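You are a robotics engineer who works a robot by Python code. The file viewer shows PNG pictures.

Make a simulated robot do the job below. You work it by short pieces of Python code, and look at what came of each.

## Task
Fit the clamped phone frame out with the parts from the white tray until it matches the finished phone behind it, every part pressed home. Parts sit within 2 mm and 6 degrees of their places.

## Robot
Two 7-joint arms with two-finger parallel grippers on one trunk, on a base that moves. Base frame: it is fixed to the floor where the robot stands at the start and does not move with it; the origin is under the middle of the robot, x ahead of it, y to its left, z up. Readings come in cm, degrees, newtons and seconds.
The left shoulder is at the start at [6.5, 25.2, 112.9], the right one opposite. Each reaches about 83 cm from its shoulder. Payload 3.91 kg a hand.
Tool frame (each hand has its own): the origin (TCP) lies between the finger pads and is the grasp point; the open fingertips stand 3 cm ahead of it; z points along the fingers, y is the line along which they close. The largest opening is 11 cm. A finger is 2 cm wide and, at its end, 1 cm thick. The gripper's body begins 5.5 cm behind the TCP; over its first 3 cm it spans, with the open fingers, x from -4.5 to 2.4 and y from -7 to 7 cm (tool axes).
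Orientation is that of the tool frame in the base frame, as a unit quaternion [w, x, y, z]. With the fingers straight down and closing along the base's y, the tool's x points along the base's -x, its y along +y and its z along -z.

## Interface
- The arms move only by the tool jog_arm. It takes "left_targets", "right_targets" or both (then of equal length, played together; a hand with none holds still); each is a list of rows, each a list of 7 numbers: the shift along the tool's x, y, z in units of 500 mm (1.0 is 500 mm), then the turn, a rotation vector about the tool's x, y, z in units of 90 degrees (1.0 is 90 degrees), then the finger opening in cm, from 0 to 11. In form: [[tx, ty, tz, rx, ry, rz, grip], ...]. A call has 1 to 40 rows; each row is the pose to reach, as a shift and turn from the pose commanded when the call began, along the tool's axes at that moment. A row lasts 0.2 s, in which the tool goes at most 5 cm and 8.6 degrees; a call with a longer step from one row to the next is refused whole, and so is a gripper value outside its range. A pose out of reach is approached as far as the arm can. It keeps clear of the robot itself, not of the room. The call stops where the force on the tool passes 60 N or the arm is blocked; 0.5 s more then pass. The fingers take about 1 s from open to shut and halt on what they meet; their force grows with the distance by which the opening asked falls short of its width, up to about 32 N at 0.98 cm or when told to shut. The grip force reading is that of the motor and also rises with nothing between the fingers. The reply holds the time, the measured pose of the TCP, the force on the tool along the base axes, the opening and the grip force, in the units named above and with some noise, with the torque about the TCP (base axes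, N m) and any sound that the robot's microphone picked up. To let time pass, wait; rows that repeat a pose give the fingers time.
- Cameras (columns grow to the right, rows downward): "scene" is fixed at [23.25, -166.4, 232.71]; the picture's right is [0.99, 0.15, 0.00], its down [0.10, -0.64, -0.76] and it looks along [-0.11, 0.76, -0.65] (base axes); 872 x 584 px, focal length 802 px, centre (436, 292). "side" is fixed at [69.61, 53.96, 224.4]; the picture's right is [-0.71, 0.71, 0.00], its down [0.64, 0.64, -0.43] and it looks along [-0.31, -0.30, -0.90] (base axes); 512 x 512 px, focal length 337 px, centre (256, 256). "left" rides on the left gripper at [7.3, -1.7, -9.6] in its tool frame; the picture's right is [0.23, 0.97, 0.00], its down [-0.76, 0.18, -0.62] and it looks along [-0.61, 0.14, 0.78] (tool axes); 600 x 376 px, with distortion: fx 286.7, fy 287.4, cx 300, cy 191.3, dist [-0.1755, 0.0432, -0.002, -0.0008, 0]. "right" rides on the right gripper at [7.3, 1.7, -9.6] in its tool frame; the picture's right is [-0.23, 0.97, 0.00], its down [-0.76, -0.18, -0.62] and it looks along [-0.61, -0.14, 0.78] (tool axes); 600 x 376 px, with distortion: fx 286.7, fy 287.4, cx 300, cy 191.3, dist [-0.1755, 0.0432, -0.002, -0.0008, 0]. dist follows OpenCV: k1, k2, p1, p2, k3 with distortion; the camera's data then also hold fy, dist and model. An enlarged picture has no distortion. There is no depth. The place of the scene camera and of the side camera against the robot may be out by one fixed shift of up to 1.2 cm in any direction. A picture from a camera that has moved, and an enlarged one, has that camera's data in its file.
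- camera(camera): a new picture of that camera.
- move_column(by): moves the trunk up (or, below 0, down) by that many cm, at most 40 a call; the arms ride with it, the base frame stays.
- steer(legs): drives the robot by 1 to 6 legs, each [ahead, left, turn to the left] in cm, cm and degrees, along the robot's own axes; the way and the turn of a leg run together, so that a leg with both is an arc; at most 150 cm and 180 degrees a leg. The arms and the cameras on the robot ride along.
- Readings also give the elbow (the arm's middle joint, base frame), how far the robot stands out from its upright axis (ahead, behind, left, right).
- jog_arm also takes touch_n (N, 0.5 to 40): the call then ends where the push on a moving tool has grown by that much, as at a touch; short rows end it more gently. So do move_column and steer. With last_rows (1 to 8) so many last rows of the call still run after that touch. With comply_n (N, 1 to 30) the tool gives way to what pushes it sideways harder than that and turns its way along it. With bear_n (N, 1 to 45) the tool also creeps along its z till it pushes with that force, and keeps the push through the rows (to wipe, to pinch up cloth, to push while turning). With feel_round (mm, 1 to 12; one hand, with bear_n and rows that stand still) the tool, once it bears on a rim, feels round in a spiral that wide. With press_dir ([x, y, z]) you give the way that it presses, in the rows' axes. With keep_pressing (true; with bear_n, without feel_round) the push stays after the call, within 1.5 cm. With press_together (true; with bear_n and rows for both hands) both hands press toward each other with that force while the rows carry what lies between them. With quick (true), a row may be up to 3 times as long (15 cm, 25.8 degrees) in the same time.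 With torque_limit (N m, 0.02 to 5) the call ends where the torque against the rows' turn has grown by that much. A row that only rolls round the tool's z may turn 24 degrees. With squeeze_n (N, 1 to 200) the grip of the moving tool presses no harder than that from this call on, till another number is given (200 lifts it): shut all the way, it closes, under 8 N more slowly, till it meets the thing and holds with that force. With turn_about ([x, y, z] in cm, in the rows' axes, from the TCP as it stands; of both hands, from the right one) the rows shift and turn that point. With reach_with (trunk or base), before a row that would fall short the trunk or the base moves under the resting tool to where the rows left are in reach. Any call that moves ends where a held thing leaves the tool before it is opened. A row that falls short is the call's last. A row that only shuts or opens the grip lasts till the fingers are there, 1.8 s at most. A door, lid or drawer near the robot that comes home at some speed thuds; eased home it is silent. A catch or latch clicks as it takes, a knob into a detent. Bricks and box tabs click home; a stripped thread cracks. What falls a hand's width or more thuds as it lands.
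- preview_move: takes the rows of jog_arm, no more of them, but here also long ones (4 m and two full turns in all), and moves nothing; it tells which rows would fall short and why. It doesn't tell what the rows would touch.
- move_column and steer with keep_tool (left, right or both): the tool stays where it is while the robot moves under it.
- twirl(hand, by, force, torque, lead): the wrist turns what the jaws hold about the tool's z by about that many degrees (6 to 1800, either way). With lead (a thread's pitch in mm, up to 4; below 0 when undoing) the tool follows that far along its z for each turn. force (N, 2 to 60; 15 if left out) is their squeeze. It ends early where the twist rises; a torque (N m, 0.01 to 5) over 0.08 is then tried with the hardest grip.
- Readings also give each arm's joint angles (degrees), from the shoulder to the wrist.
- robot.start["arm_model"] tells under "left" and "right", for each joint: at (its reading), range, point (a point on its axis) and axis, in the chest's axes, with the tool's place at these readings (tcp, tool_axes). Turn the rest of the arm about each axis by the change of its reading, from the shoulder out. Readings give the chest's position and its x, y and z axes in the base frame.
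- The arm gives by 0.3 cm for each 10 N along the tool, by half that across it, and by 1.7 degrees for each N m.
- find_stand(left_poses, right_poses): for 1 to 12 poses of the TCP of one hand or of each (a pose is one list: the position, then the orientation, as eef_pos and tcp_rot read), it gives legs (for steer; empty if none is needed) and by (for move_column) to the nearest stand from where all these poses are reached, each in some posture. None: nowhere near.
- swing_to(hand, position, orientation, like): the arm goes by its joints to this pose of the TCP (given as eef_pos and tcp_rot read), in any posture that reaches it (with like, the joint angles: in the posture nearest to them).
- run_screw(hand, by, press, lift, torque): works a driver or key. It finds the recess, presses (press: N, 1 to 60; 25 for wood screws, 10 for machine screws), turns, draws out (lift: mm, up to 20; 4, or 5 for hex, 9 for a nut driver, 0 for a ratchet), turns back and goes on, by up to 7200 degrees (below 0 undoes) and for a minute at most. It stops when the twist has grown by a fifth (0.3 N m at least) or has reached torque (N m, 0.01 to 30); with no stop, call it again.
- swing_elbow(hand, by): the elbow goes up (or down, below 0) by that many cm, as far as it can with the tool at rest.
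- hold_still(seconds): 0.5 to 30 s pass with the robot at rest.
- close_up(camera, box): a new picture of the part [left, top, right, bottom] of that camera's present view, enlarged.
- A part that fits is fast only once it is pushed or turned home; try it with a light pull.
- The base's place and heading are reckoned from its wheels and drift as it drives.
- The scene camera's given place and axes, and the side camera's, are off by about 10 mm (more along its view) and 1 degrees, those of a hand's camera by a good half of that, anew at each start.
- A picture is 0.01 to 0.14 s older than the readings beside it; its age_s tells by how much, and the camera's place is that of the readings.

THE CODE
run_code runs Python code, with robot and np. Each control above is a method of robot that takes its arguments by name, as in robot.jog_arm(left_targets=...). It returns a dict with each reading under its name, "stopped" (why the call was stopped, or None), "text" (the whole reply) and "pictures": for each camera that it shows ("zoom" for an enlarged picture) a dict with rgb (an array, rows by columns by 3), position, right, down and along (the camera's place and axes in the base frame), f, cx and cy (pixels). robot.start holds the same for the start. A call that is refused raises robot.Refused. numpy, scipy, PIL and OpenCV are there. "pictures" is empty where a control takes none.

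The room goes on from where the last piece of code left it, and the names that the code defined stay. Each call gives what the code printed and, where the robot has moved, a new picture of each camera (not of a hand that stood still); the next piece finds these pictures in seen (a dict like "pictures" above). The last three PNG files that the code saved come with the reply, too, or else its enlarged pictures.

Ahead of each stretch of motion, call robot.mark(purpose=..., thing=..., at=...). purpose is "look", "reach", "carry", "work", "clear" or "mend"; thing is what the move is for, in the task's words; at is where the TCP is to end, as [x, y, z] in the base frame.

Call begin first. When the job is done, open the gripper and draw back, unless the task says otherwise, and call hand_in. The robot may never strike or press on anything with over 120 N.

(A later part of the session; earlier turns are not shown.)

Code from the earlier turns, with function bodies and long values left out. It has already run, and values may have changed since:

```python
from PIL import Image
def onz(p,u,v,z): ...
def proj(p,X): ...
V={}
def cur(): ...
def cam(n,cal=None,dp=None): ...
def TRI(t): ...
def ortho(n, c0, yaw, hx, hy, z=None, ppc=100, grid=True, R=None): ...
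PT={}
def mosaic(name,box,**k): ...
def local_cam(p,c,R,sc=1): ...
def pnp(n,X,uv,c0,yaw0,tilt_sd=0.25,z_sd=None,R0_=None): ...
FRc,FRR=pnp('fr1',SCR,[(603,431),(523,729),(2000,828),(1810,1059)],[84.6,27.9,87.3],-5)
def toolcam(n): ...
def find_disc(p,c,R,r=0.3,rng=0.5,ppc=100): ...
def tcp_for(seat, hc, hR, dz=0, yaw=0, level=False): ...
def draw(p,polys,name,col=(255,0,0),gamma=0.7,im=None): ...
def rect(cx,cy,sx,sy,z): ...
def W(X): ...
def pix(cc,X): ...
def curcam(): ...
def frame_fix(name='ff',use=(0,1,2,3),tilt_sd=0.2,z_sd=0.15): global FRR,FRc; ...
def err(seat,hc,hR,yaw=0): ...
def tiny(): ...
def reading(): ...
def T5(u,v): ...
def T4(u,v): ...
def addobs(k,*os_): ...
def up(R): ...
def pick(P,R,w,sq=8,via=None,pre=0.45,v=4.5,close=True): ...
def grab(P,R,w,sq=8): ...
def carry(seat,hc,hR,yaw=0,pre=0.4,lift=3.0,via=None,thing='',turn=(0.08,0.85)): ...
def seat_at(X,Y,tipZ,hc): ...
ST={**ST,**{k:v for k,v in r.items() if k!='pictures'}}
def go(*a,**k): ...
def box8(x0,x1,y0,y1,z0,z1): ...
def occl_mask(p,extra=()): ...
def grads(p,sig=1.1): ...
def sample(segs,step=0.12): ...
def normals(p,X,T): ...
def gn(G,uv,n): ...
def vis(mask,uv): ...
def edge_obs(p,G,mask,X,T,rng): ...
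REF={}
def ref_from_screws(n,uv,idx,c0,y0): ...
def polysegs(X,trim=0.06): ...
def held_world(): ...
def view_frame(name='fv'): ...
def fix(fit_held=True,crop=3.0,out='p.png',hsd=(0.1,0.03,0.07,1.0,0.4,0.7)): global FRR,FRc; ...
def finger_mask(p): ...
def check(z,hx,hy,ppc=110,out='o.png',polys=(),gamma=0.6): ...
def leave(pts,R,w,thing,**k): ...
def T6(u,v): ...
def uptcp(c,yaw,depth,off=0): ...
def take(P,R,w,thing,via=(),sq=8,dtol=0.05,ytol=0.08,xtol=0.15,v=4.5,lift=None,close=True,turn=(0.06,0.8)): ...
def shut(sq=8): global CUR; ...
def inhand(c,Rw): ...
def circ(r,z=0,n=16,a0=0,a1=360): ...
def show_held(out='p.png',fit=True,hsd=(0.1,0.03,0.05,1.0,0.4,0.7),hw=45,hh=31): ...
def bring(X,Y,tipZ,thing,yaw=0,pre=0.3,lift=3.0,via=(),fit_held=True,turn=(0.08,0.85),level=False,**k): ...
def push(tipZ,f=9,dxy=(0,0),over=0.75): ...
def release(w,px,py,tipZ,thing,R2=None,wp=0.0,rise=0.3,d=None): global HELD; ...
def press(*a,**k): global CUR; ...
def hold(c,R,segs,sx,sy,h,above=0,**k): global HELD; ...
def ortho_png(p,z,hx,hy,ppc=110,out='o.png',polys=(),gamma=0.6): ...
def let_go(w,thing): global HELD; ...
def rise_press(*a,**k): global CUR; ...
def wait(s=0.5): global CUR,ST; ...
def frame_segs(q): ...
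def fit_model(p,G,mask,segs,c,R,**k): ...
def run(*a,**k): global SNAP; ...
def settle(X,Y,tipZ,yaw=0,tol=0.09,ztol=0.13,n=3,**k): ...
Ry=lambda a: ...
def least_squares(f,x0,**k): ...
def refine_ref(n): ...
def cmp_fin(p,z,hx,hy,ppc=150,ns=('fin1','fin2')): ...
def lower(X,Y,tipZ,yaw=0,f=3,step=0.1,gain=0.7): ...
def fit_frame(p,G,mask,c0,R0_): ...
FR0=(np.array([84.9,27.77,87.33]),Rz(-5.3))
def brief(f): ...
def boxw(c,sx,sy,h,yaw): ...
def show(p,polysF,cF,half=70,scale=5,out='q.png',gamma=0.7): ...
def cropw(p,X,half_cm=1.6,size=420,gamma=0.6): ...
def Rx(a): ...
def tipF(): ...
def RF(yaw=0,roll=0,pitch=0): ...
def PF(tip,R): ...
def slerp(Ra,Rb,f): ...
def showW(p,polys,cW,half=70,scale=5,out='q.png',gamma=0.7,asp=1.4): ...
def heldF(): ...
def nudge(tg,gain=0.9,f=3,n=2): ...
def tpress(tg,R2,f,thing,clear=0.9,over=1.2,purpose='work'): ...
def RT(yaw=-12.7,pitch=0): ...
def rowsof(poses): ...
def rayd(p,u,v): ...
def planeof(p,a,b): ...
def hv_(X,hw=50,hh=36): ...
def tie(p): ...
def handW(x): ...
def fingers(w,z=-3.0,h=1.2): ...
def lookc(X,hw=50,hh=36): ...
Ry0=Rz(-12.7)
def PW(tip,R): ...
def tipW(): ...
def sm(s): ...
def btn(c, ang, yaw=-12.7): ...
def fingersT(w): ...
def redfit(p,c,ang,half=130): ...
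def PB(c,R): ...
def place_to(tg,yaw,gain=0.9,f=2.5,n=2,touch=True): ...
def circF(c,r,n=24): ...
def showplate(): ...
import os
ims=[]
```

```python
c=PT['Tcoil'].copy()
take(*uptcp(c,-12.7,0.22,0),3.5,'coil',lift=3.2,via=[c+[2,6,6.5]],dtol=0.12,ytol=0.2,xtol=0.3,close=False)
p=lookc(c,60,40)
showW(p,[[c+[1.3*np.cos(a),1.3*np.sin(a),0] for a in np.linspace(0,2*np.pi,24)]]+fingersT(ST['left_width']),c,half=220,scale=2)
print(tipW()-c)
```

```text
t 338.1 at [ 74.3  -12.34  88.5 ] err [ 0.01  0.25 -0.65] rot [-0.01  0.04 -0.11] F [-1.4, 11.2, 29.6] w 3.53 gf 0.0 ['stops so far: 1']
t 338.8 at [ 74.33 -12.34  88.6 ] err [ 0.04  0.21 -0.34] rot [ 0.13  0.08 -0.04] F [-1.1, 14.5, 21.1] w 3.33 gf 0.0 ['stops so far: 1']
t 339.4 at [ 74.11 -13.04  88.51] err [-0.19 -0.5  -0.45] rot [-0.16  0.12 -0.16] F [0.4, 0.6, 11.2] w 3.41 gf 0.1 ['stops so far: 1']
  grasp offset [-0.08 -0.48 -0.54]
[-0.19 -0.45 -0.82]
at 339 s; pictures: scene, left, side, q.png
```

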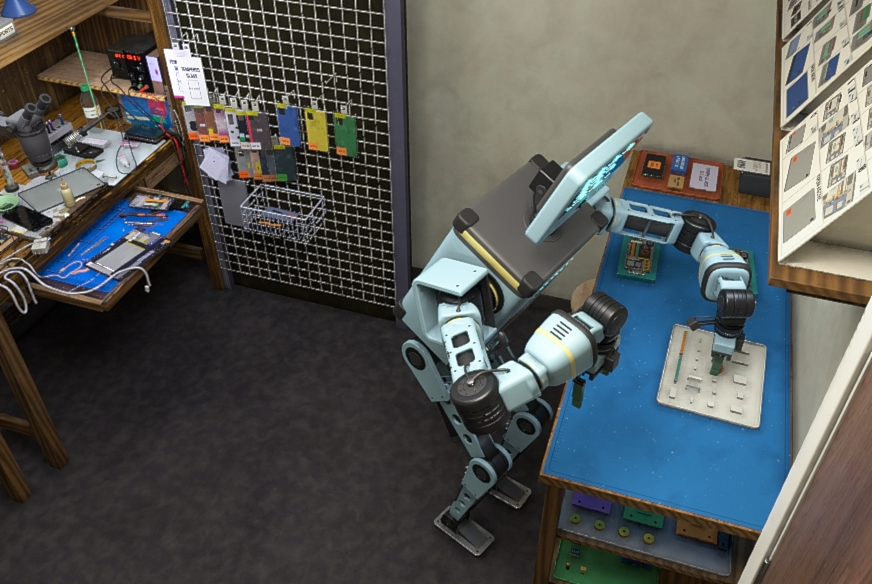

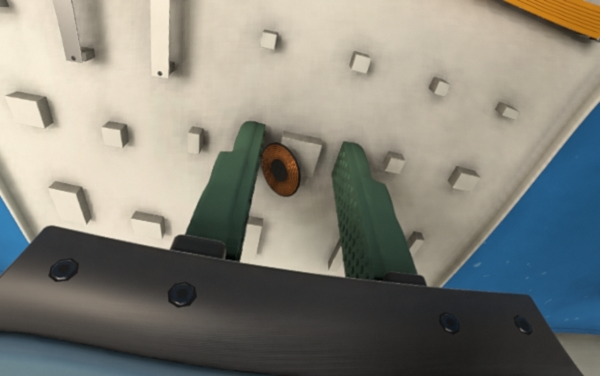

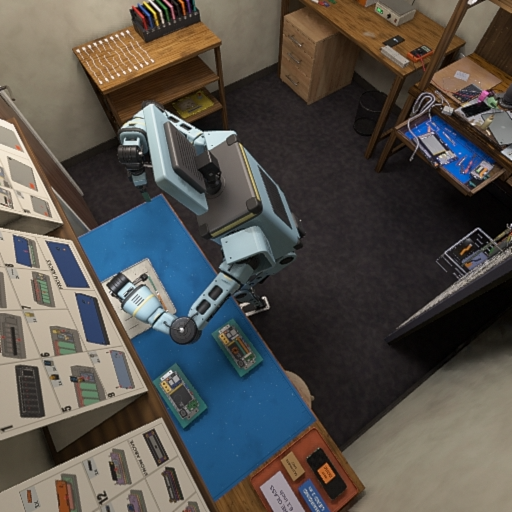

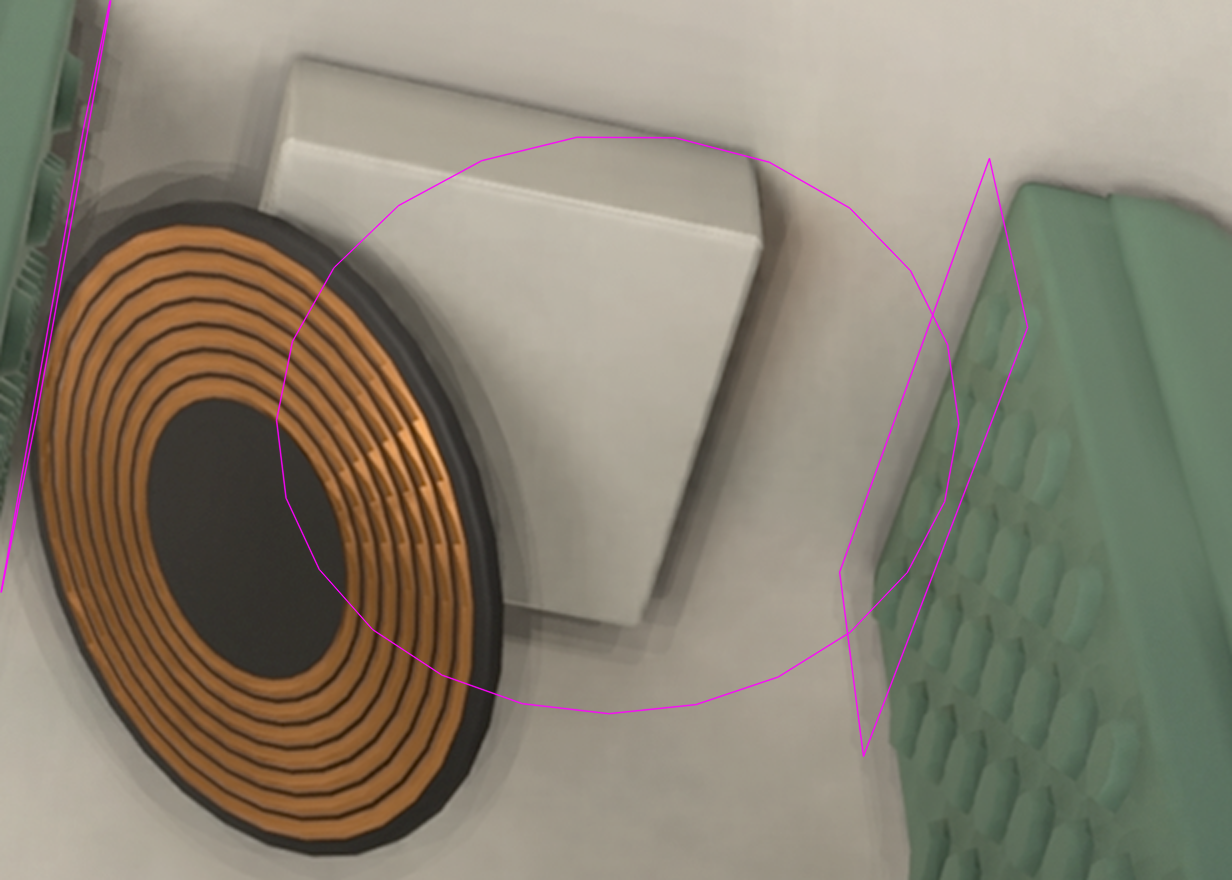

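```python
p=lookc(c+[0,-0.8,-0.2],70,48)
showW(p,[],c+[0,-0.9,-0.2],half=260,scale=2)
uv=np.array(proj(p,c+[0,-0.9,-0.2])).ravel();print(uv,p['rgb'].shape)
```

```text
[432.63 304.56] (588, 866, 3)
at 339 s; pictures: q.png
```

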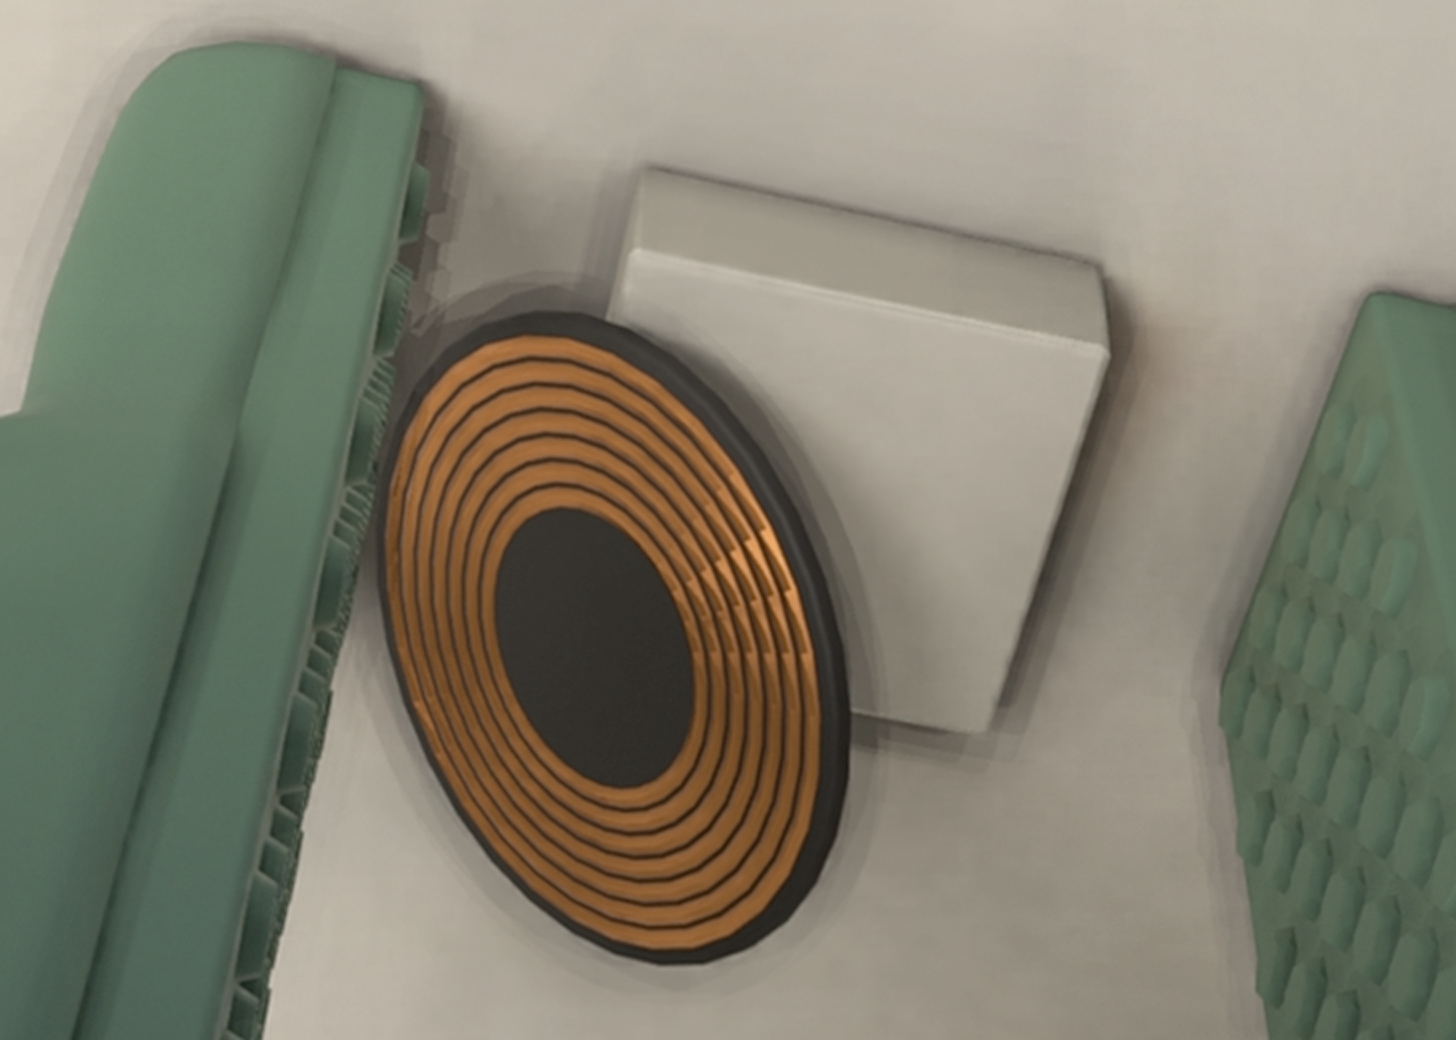

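```python
from scipy.optimize import least_squares
def ray(p,uv):
    d=p['right']*(uv[0]-p['cx'])/p['f']+p['down']*(uv[1]-p['cy'])/p['f']+p['along'];return d/np.linalg.norm(d)
def fitdisc(p,sets,x0):
    def res(x):
        n=np.array([x[3],x[4],1.0]);n/=np.linalg.norm(n);o=[]
        for r_,uvs in sets:
            for uv in uvs:
                d=ray(p,uv);t=(x[:3]-p['position'])@n/(d@n);o.append(np.linalg.norm(p['position']+t*d-x[:3])-r_)
        return o
    s=least_squares(res,x0);n=np.array([s.x[3],s.x[4],1.0]);n/=np.linalg.norm(n);return s.x[:3],n,np.std(s.fun)
f_=lambda L:[(np.array(q)+.5)/2-.5+[68,44] for q in L]
inn=f_([(563,507),(600,515),(650,565),(690,650),(695,700),(675,762),(625,788),(575,772),(525,710),(497,630),(498,570),(525,520)])
out=f_([(545,336),(620,355),(690,410),(770,530),(810,640),(820,750),(800,850),(740,930),(670,948),(590,925),(500,850),(425,725),(388,580),(397,470),(450,375)])
cc_,n_,s_=fitdisc(p,[(0.585,inn),(1.21,out)],np.r_[c+[0,-1,-0.1],0,-0.6])
print(cc_,n_,s_,'tray axes',Ry0.T@(cc_-c),Ry0.T@n_,np.degrees(np.arccos(n_[2])))
for q in [(632,250),(1108,350),(985,733)]:
    print(Ry0.T@(onz(p,f_([q])[0],86.16)-c))
print('tip',Ry0.T@(tipW()-c),ST['left_width'])
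r=robot.hold_still(seconds=0.5) if False else None
```

```text
[ 74.65 -14.02  86.41] [-0.15 -0.69  0.71] 0.016646703955228555 tray axes [ 0.67 -1.31  0.14] [ 0.   -0.7   0.71] 44.658559804473136
Traceback (most recent call last):
  File "code207", line 18, in <module>
    print(Ry0.T@(onz(p,f_([q])[0],86.16)-c))
                 ~~~^^^^^^^^^^^^^^^^^^^^
TypeError: onz() missing 1 required positional argument: 'z'
at 339 s; pictures: none, as the robot has not moved
```

```python
for q in [(632,250),(1108,350),(985,733)]:
    d=ray(p,f_([q])[0]);t=(86.16-p['position'][2])/d[2];print(Ry0.T@(p['position']+t*d-c))
for q in [(650,167),(1098,267),(420,82),(1372,294),(1222,690)]:
    d=ray(p,f_([q])[0]);t=(85.46-p['position'][2])/d[2];print('floor',Ry0.T@(p['position']+t*d-c))
print('tip',Ry0.T@(tipW()-c),ST['left_width'],ST['left_wrist_force'])
```

```text
[-0.91 -1.47 -0.11]
[-0.9   0.32 -0.11]
[ 0.88  0.31 -0.11]
floor [-0.9  -1.43 -0.81]
floor [-0.88  0.33 -0.81]
floor [-1.05 -2.33 -0.81]
floor [-1.    1.4  -0.81]
floor [ 0.92  1.37 -0.81]
tip [-0.09 -0.48 -0.82] 3.41 [0.4, 0.6, 11.2]
at 339 s; pictures: none, as the robot has not moved
```

```python
P,R=cur();CUR=(P-[0,0,0.33],R)
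tg=P+[0,0,0.60]
robot.mark(purpose='mend',thing='coil',at=list(tg))
r=run([(P+[0,0,0.05],R,3.5),(P+[0,0,0.35],R,3.5),(tg,R,3.5)])
p=lookc(c+[0,-0.8,-0.2],70,48)
showW(p,[],c+[0,-0.9,-0.2],half=260,scale=2)
print('tip',Ry0.T@(tipW()-c),tipW())
```

```text
t 340.3 at [ 74.06 -12.92  88.99] err [-0.06  0.12 -0.12] rot [0.01 0.26 0.05] F [-0.2, 1.0, -0.6] w 3.5 gf 0.0 ['stops so far: 1']
tip [-0.18 -0.38 -0.34] [ 74.03 -12.93  85.93]
at 340 s; pictures: scene, left, side, q.png
```

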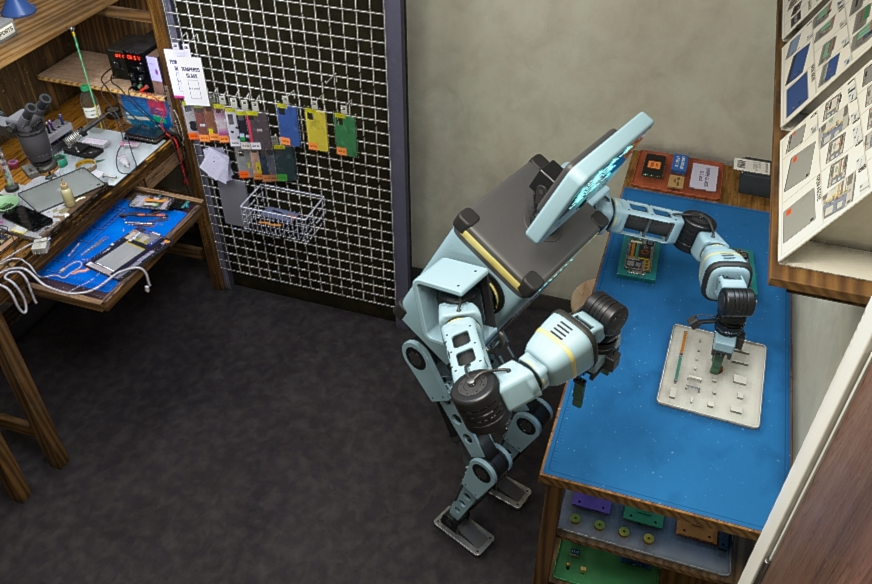

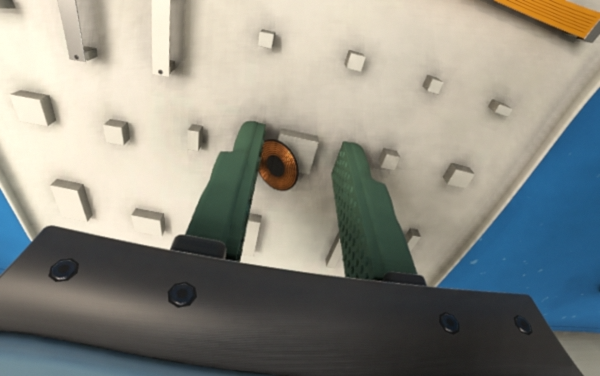

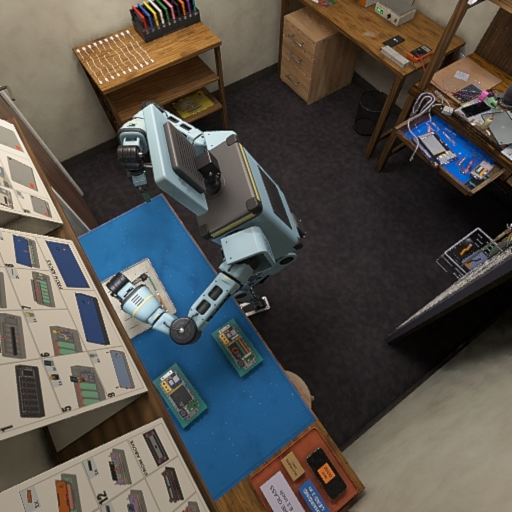

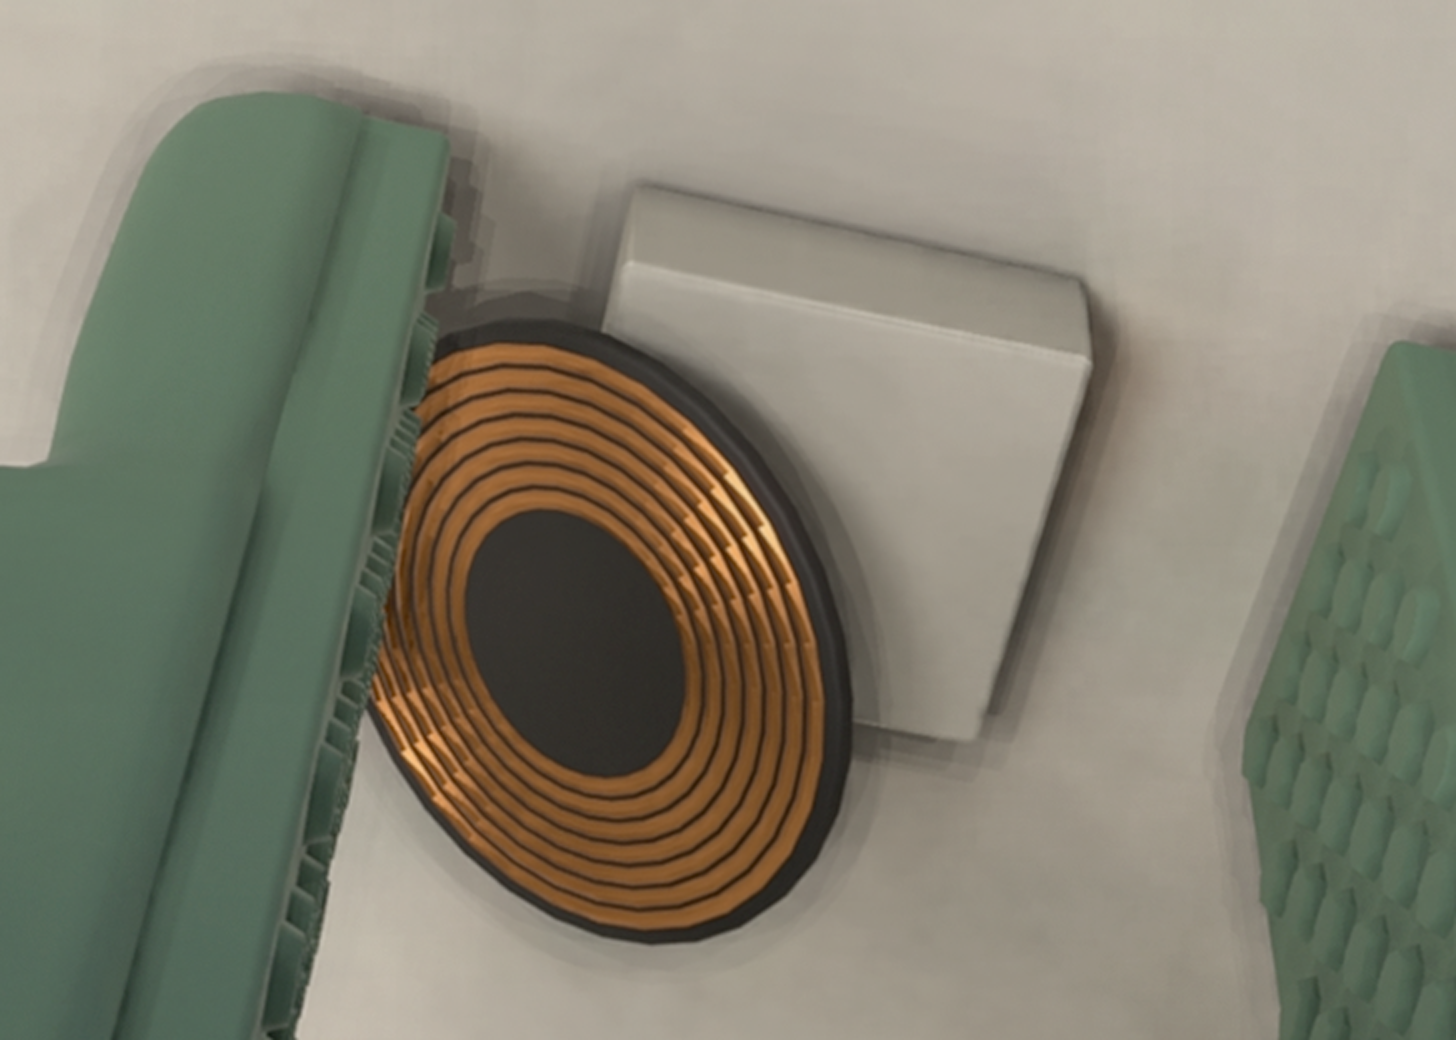

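```python
uv=np.array(proj(p,c+[0,-0.9,-0.2])).ravel();o=[int(max(0,uv[0]-364)),int(max(0,uv[1]-260))]
f_=lambda L:[(np.array(q)+.5)/2-.5+o for q in L]
inn=f_([(545,509),(600,524),(650,570),(682,640),(685,700),(660,755),(605,777),(550,760),(500,710),(468,640),(468,570),(495,525)])
out=f_([(520,344),(600,360),(680,410),(760,510),(805,610),(822,720),(805,820),(745,900),(660,925),(570,905),(480,845),(420,770),(450,355)])
cc_,n_,s_=fitdisc(p,[(0.585,inn),(1.21,out)],np.r_[c+[0,-1,-0.1],0,-0.6])
print(cc_,n_,s_,'tray axes',Ry0.T@(cc_-c),Ry0.T@n_,np.degrees(np.arccos(n_[2])))
for q in [(627,262),(1090,360),(975,740)]:
    d=ray(p,f_([q])[0]);t=(86.16-p['position'][2])/d[2];print(Ry0.T@(p['position']+t*d-c))
```

```text
[ 74.64 -14.1   86.42] [-0.13 -0.58  0.8 ] 0.013618569865438414 tray axes [ 0.67 -1.39  0.15] [ 0.   -0.59  0.8 ] 36.500905536346465
[-0.88 -1.48 -0.11]
[-0.87  0.32 -0.11]
[ 0.94  0.32 -0.11]
at 340 s; pictures: none, as the robot has not moved
```

```python
P,R=cur()
tg=P+[0,0,0.6]+Ry0@np.array([0.8,-0.9,0])
robot.mark(purpose='mend',thing='coil',at=list(tg))
r=run([(P+[0,0,0.2],R,3.5),(P+[0,0,0.45],R,3.5),(P+[0,0,0.62],R,3.5),(P+[0,0,0.62]+Ry0@np.array([0.4,-0.45,0]),R,3.8),(tg,R,3.8)])
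p=lookc(c+[0,-0.8,-0.2],70,48)
showW(p,[],c+[0,-0.9,-0.2],half=260,scale=2)
print('tip',Ry0.T@(tipW()-c),tipW())
```

```text
t 341.8 at [ 74.66 -13.97  89.48] err [ 0.02  0.01 -0.11] rot [ 0.11  0.07 -0.02] F [-0.4, -0.3, 0.7] w 3.81 gf 0.0 ['stops so far: 1']
tip [ 0.63 -1.26  0.15] [ 74.63 -13.97  86.42]
at 342 s; pictures: scene, left, side, q.png
```

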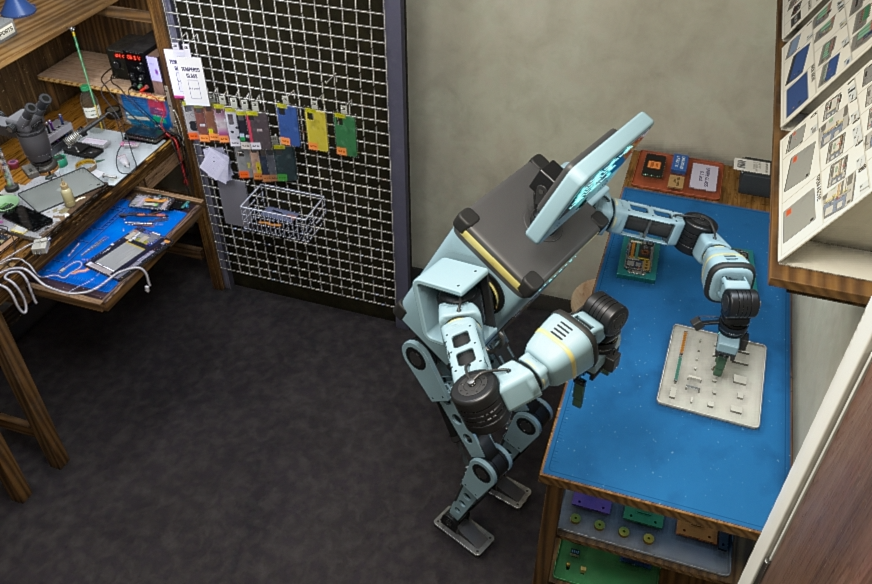

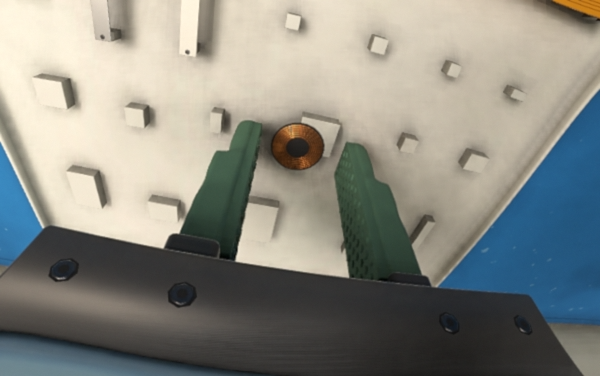

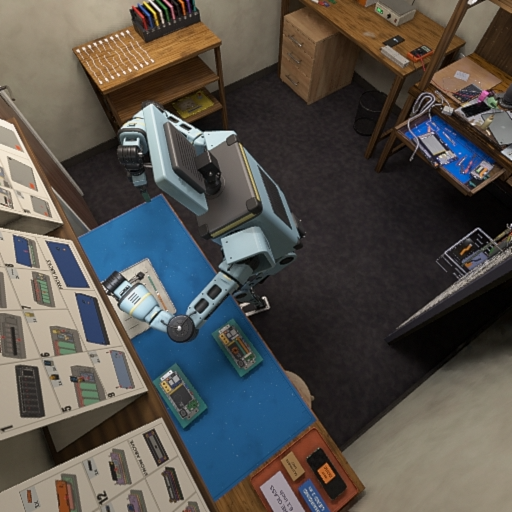

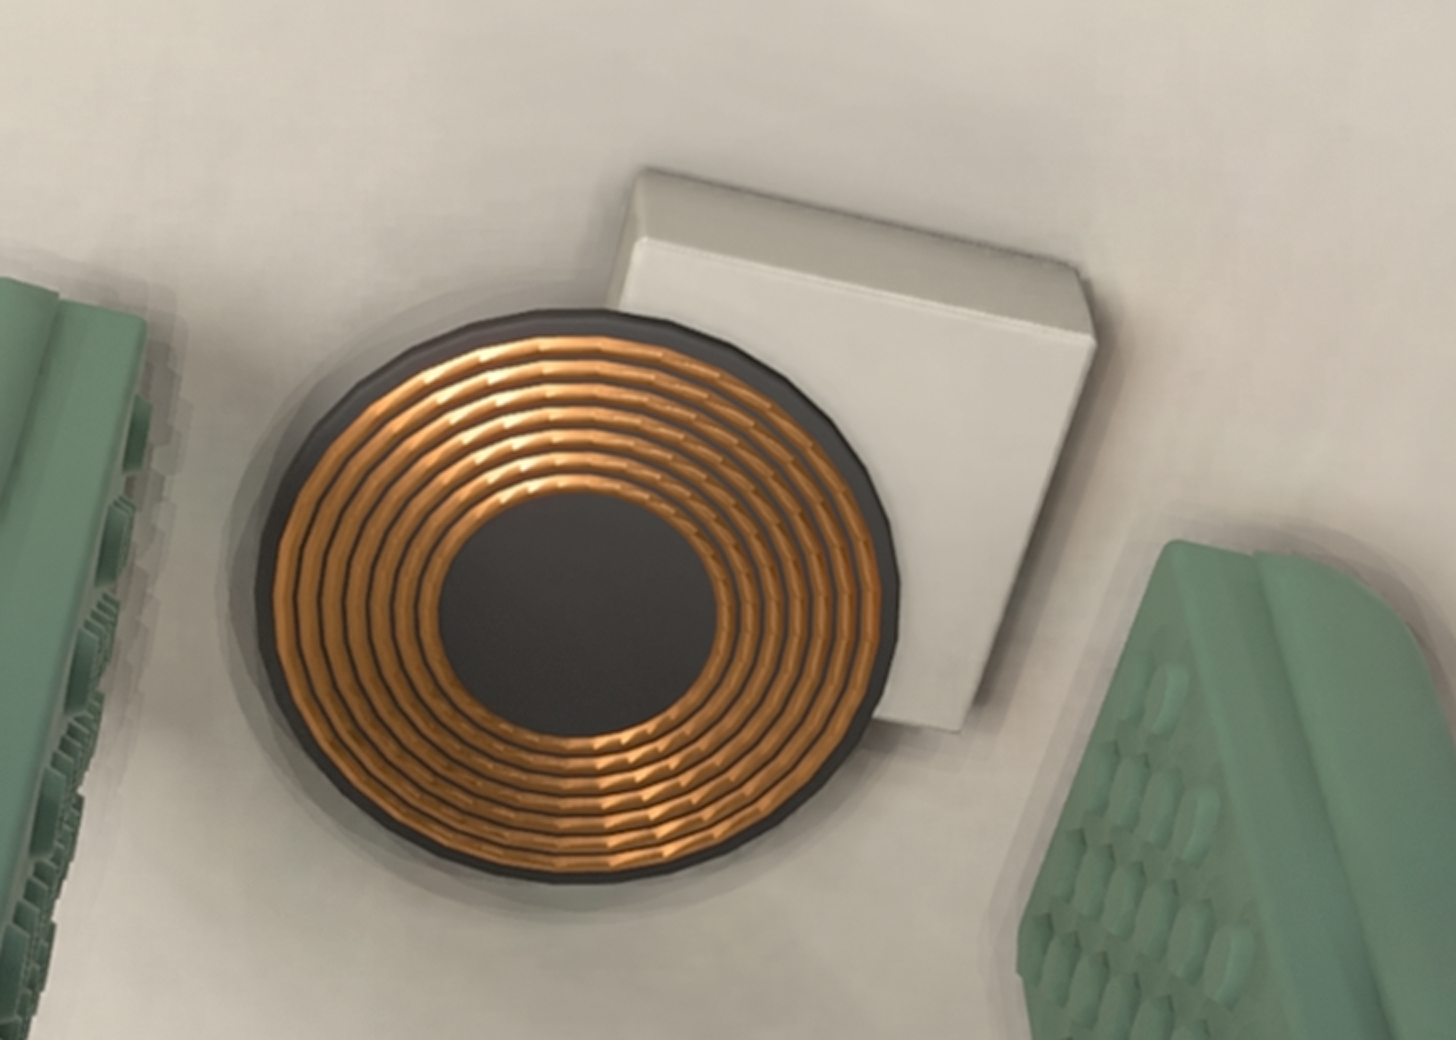

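```python
uv=np.array(proj(p,c+[0,-0.9,-0.2])).ravel();o=[int(max(0,uv[0]-364)),int(max(0,uv[1]-260))]
inn=f_([(578,491),(680,528),(717,612),(680,700),(580,737),(480,700),(439,615),(478,530)])
out=f_([(578,336),(880,600),(580,872),(274,605)])
cc_,n_,s_=fitdisc(p,[(0.585,inn),(1.21,out)],np.r_[c+[0,-1,-0.1],0,0])
print(cc_,n_,s_,'tray axes',Ry0.T@(cc_-c))
P,R=cur();t=Ry0.T@(tipW()-c)
P1=P+Ry0@np.array([0,0.08,0])+[0,0,86.03-tipW()[2]];P2=P1+Ry0@np.array([0,-0.72-t[1]-0.08,0])
robot.mark(purpose='mend',thing='coil',at=list(P2))
r=run([((P+P1)/2,R,3.8),(P1,R,3.8),((P1+P2)/2,R,3.8),(P2,R,3.8)])
print('tip',Ry0.T@(tipW()-c),tipW())
if 85.9<tipW()[2]<86.14:
    robot.mark(purpose='reach',thing='coil',at=list(cur()[0]));shut(5)
p=lookc(c+[0,-0.8,-0.2],70,48)
showW(p,[],c+[0,-0.9,-0.2],half=260,scale=2)
print('tip',Ry0.T@(tipW()-c),tipW())
```

```text
[ 74.72 -14.1   86.09] [-0.01  0.02  1.  ] 0.018341082352966956 tray axes [ 0.75 -1.37 -0.18]
t 342.8 at [ 74.85 -13.51  89.11] err [ 0.07 -0.06  0.02] rot [-0.07  0.02  0.02] F [-0.4, -0.8, 0.4] w 3.81 gf 0.0 ['stops so far: 1']
tip [ 0.72 -0.77 -0.22] [ 74.82 -13.5   86.05]
t 344.2 at [ 74.84 -13.51  89.13] err [-0.01 -0.01  0.01] rot [-0.01  0.   -0.01] F [0.0, -0.6, 0.0] w 2.51 gf 6.0 ['stops so far: 1']
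tip [ 0.71 -0.78 -0.21] [ 74.81 -13.51  86.06]
at 344 s; pictures: scene, left, side, q.png
```

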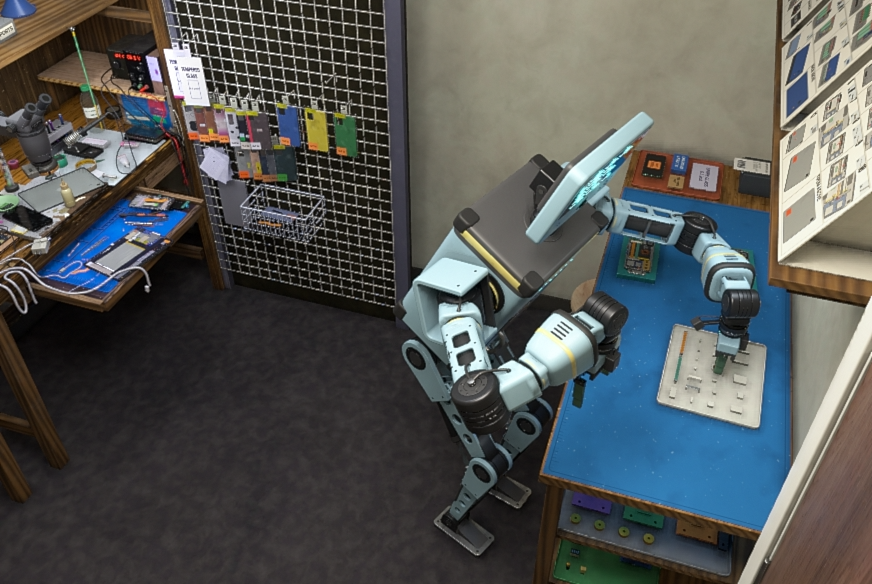

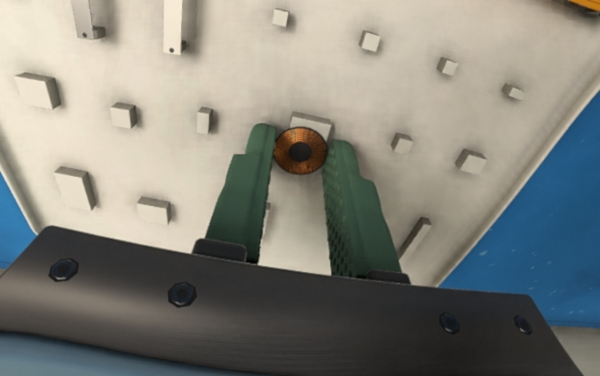

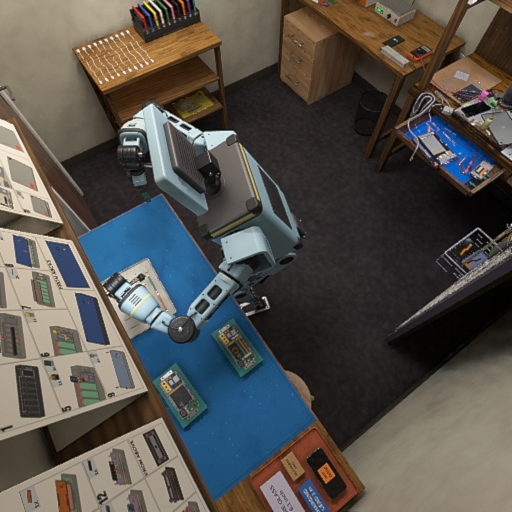

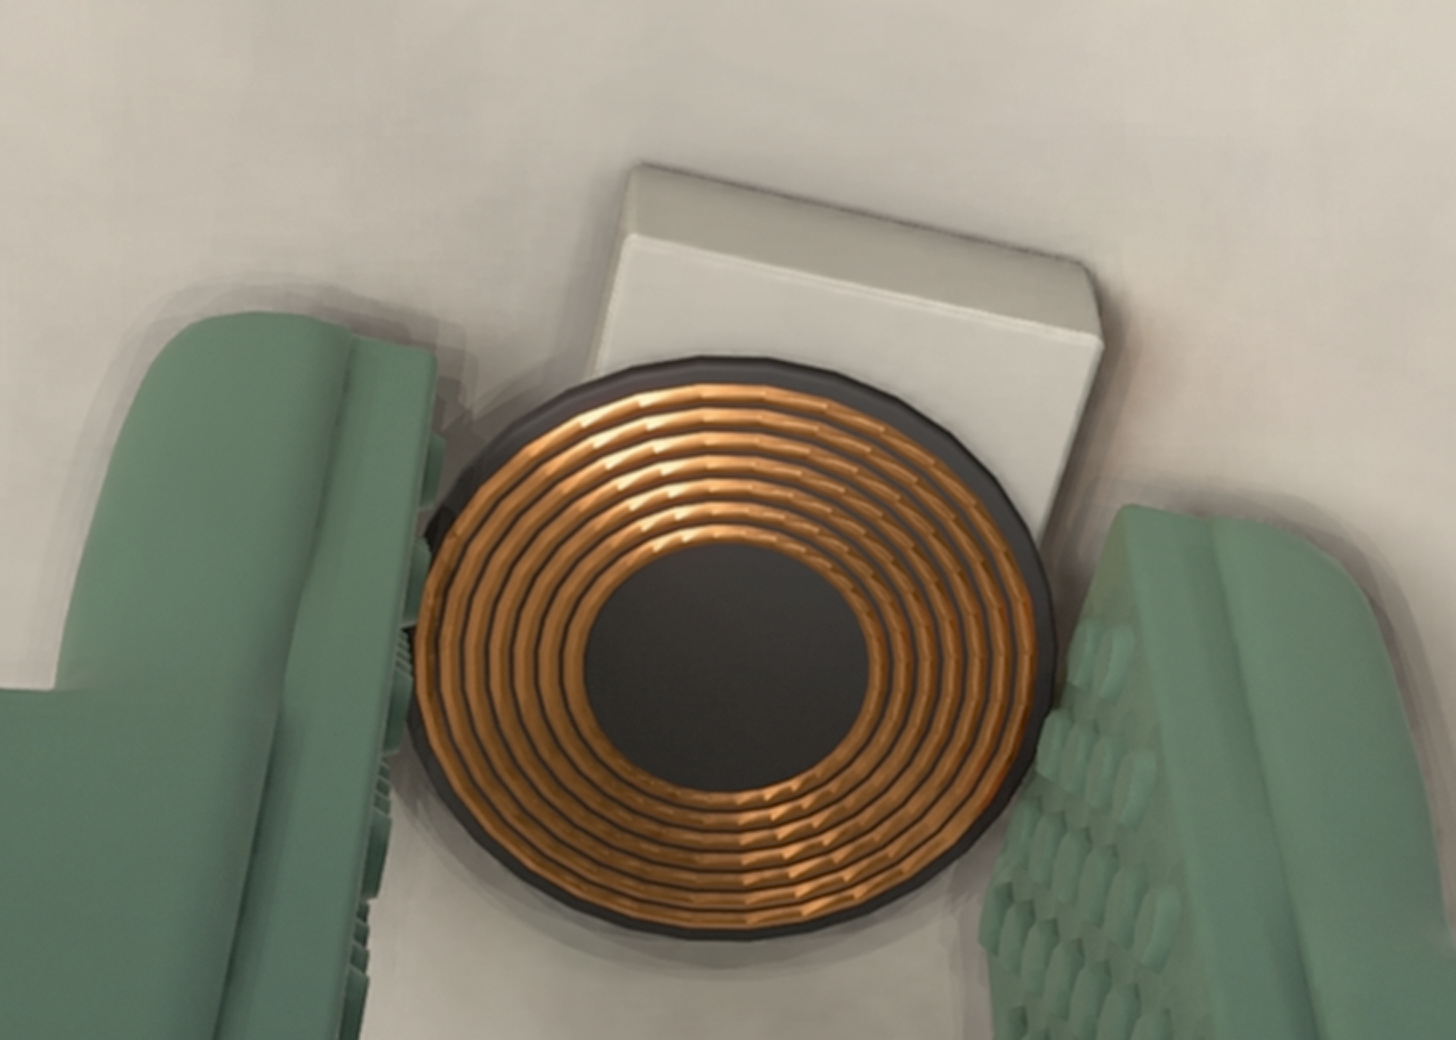

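```python
uv=np.array(proj(p,c+[0,-0.9,-0.2])).ravel();o=[int(max(0,uv[0]-364)),int(max(0,uv[1]-260))]
def onplane(p,uv,z):
    d=ray(p,uv);t=(z-p['position'][2])/d[2];return p['position']+t*d
inn=f_([(727,543),(868,665),(727,792),(584,668)]);out=f_([(727,383),(1034,655),(730,928),(414,660)])
cc_=np.mean([onplane(p,q,86.27) for q in inn+out],0);print(cc_,Ry0.T@(cc_-c))
P,R=cur();h=up(R).T@(cc_-P);print(h)
h[1]=0
hold(h,np.eye(3),circ(1.21,0,24)+circ(0.585,0,12),2.6,2.6,0.12,0,sd=(0.12,0.03,0.025,1.0,1.0,0.1))
bring(1.36,1.0,0.42,'coil',yaw=0,pre=0.3,crop=2.5,fit_held=False)
print(heldF(),tipF())
```

```text
[ 74.82 -13.51  86.27] [ 0.72 -0.77  0.  ]
[ 0.    0.   -2.85]
t 347.7 at [86.33 28.59 91.25] err [-0.04 -0.1   0.12] rot [ 0.19  0.08 -0.16] F [-0.1, 0.2, -0.6] w 2.51 gf 6.6 ['stops so far: 1']
Traceback (most recent call last):
  File "code49", line 41, in fix
    mask=occl_mask(p,ex);FRc,FRR=fit_model(p,G,mask,frame_segs(FQ),*FR0,sd=(0.15,0.15,0.06,0.3,0.15,0.15),tag='frame')
                                 ~~~~~~~~~^^^^^^^^^^^^^^^^^^^^^^^^^^^^^^^^^^^^^^^^^^^^^^^^^^^^^^^^^^^^^^^^^^^^^^^^^^^^
  File "code70", line 19, in fit_model
    if k.get('tag')=='frame': return fit_frame(p,G,mask,c,R)
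                                     ~~~~~~~~~^^^^^^^^^^^^^^
  File "code98", line 8, in fit_frame
    if q>0.72 and 0.27<rr<0.335 and sd<0.045: ds.append((onz(p,*w,Xw[2])-Xw,1/np.linalg.norm(Xw-p['position'])**4));uvs.append(w);Xs.append(X)
                                                         ~~~^^^^^^^^^^^^
  File "code6", line 13, in onz
    o,d=ray(p,u,v);return o+d*(z-o[2])/d[2]
        ~~~^^^^^^^
TypeError: ray() takes 2 positional arguments but 3 were given
at 348 s; pictures: scene, left, side, 3037_zoom.png, 3038_zoom.png, 3039_zoom.png
```

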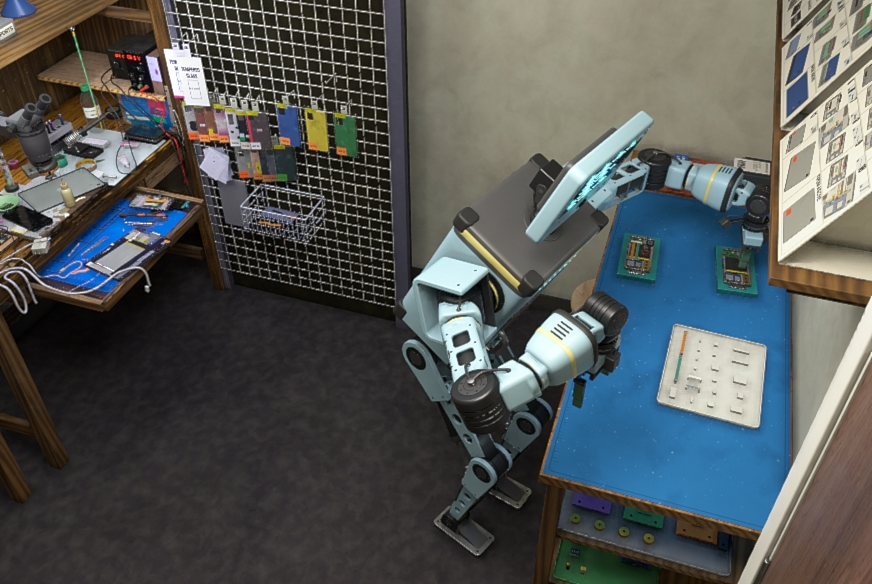

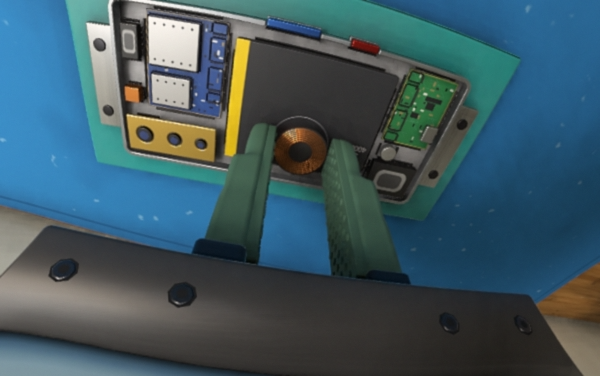

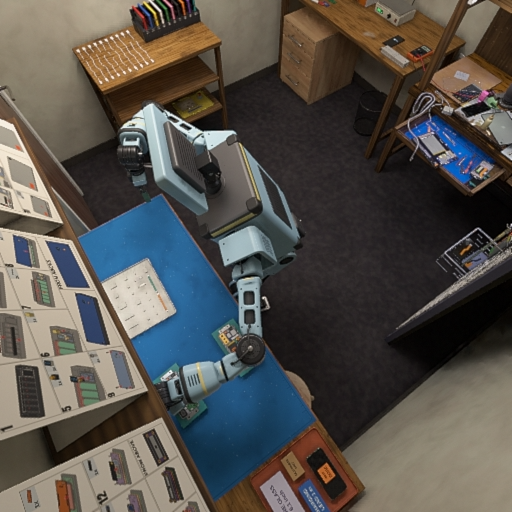

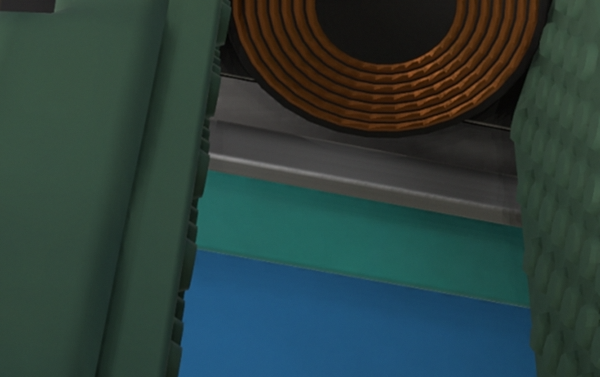

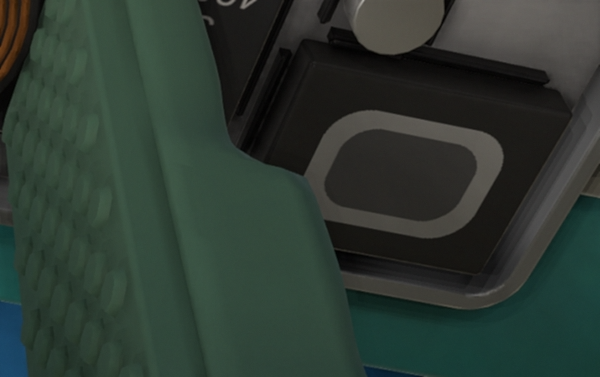

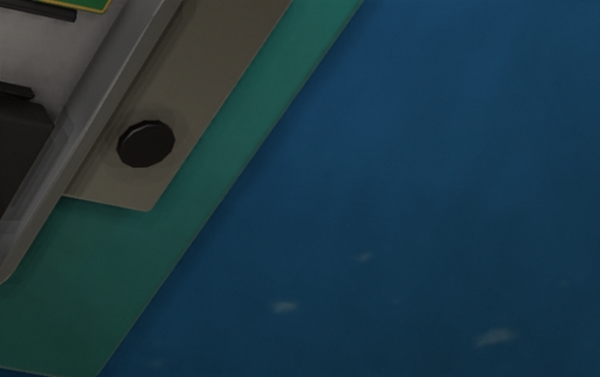

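```python
def ray2(p,uv):
    d=p['right']*(uv[0]-p['cx'])/p['f']+p['down']*(uv[1]-p['cy'])/p['f']+p['along'];return d/np.linalg.norm(d)
def ray(p,u,v):
    p=cam(p) if isinstance(p,str) else p
    return np.array(p['position'],float),ray2(p,(u,v))
def onplane(p,uv,z):
    d=ray2(p,uv);t=(z-p['position'][2])/d[2];return p['position']+t*d
p=fix(fit_held=False,crop=2.5)
print(heldF(),tipF(),FRc-FR0[0])
```

```text
pnp [84.91, 27.701, 87.327, -5.423, 0.015, 0.042] res px [ 0.  -0.3  0.   0.3 -0.5 -0.2  0.5  0.3]
[1.32 1.03 1.08] [1.32 1.03 0.92] [ 0.01 -0.07 -0.  ]
at 348 s; pictures: p.png
```

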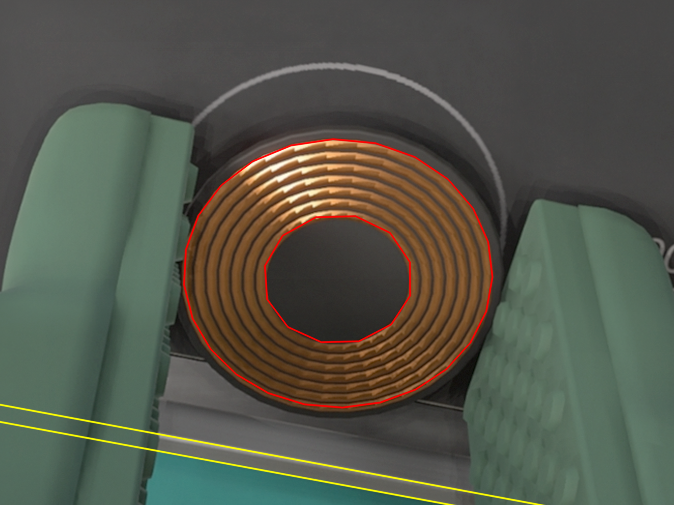

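```python
robot.mark(purpose='carry',thing='coil',at=list(cur()[0]-[0,0,0.6]))
r=nudge([1.37,1.0,0.47],gain=0.9,f=2.5,n=3)
p=fix(fit_held=False,crop=2.5)
print(heldF(),tipF())
ring=[[1.36+1.42*np.cos(a),1.0+1.42*np.sin(a),0.24] for a in np.linspace(0,2*np.pi,40)]
show(p,[ring],[1.36,1,0.3],half=230,scale=2)
```

```text
t 348.5 at [86.21 28.57 90.82] err [-0.16  0.01  0.18] rot [-0.01  0.    0.15] F [1.1, 0.5, 0.2] w 2.51 gf 6.8 ['stops so far: 1']
pnp [84.874, 27.766, 87.391, -5.311, 0.011, 0.059] res px [ 0.1 -0.3  0.1  0.2 -0.7 -0.3  0.6  0.3]
[1.25 0.93 0.58] [1.24 0.93 0.43]
at 349 s; pictures: scene, left, side, p.png, q.png
```

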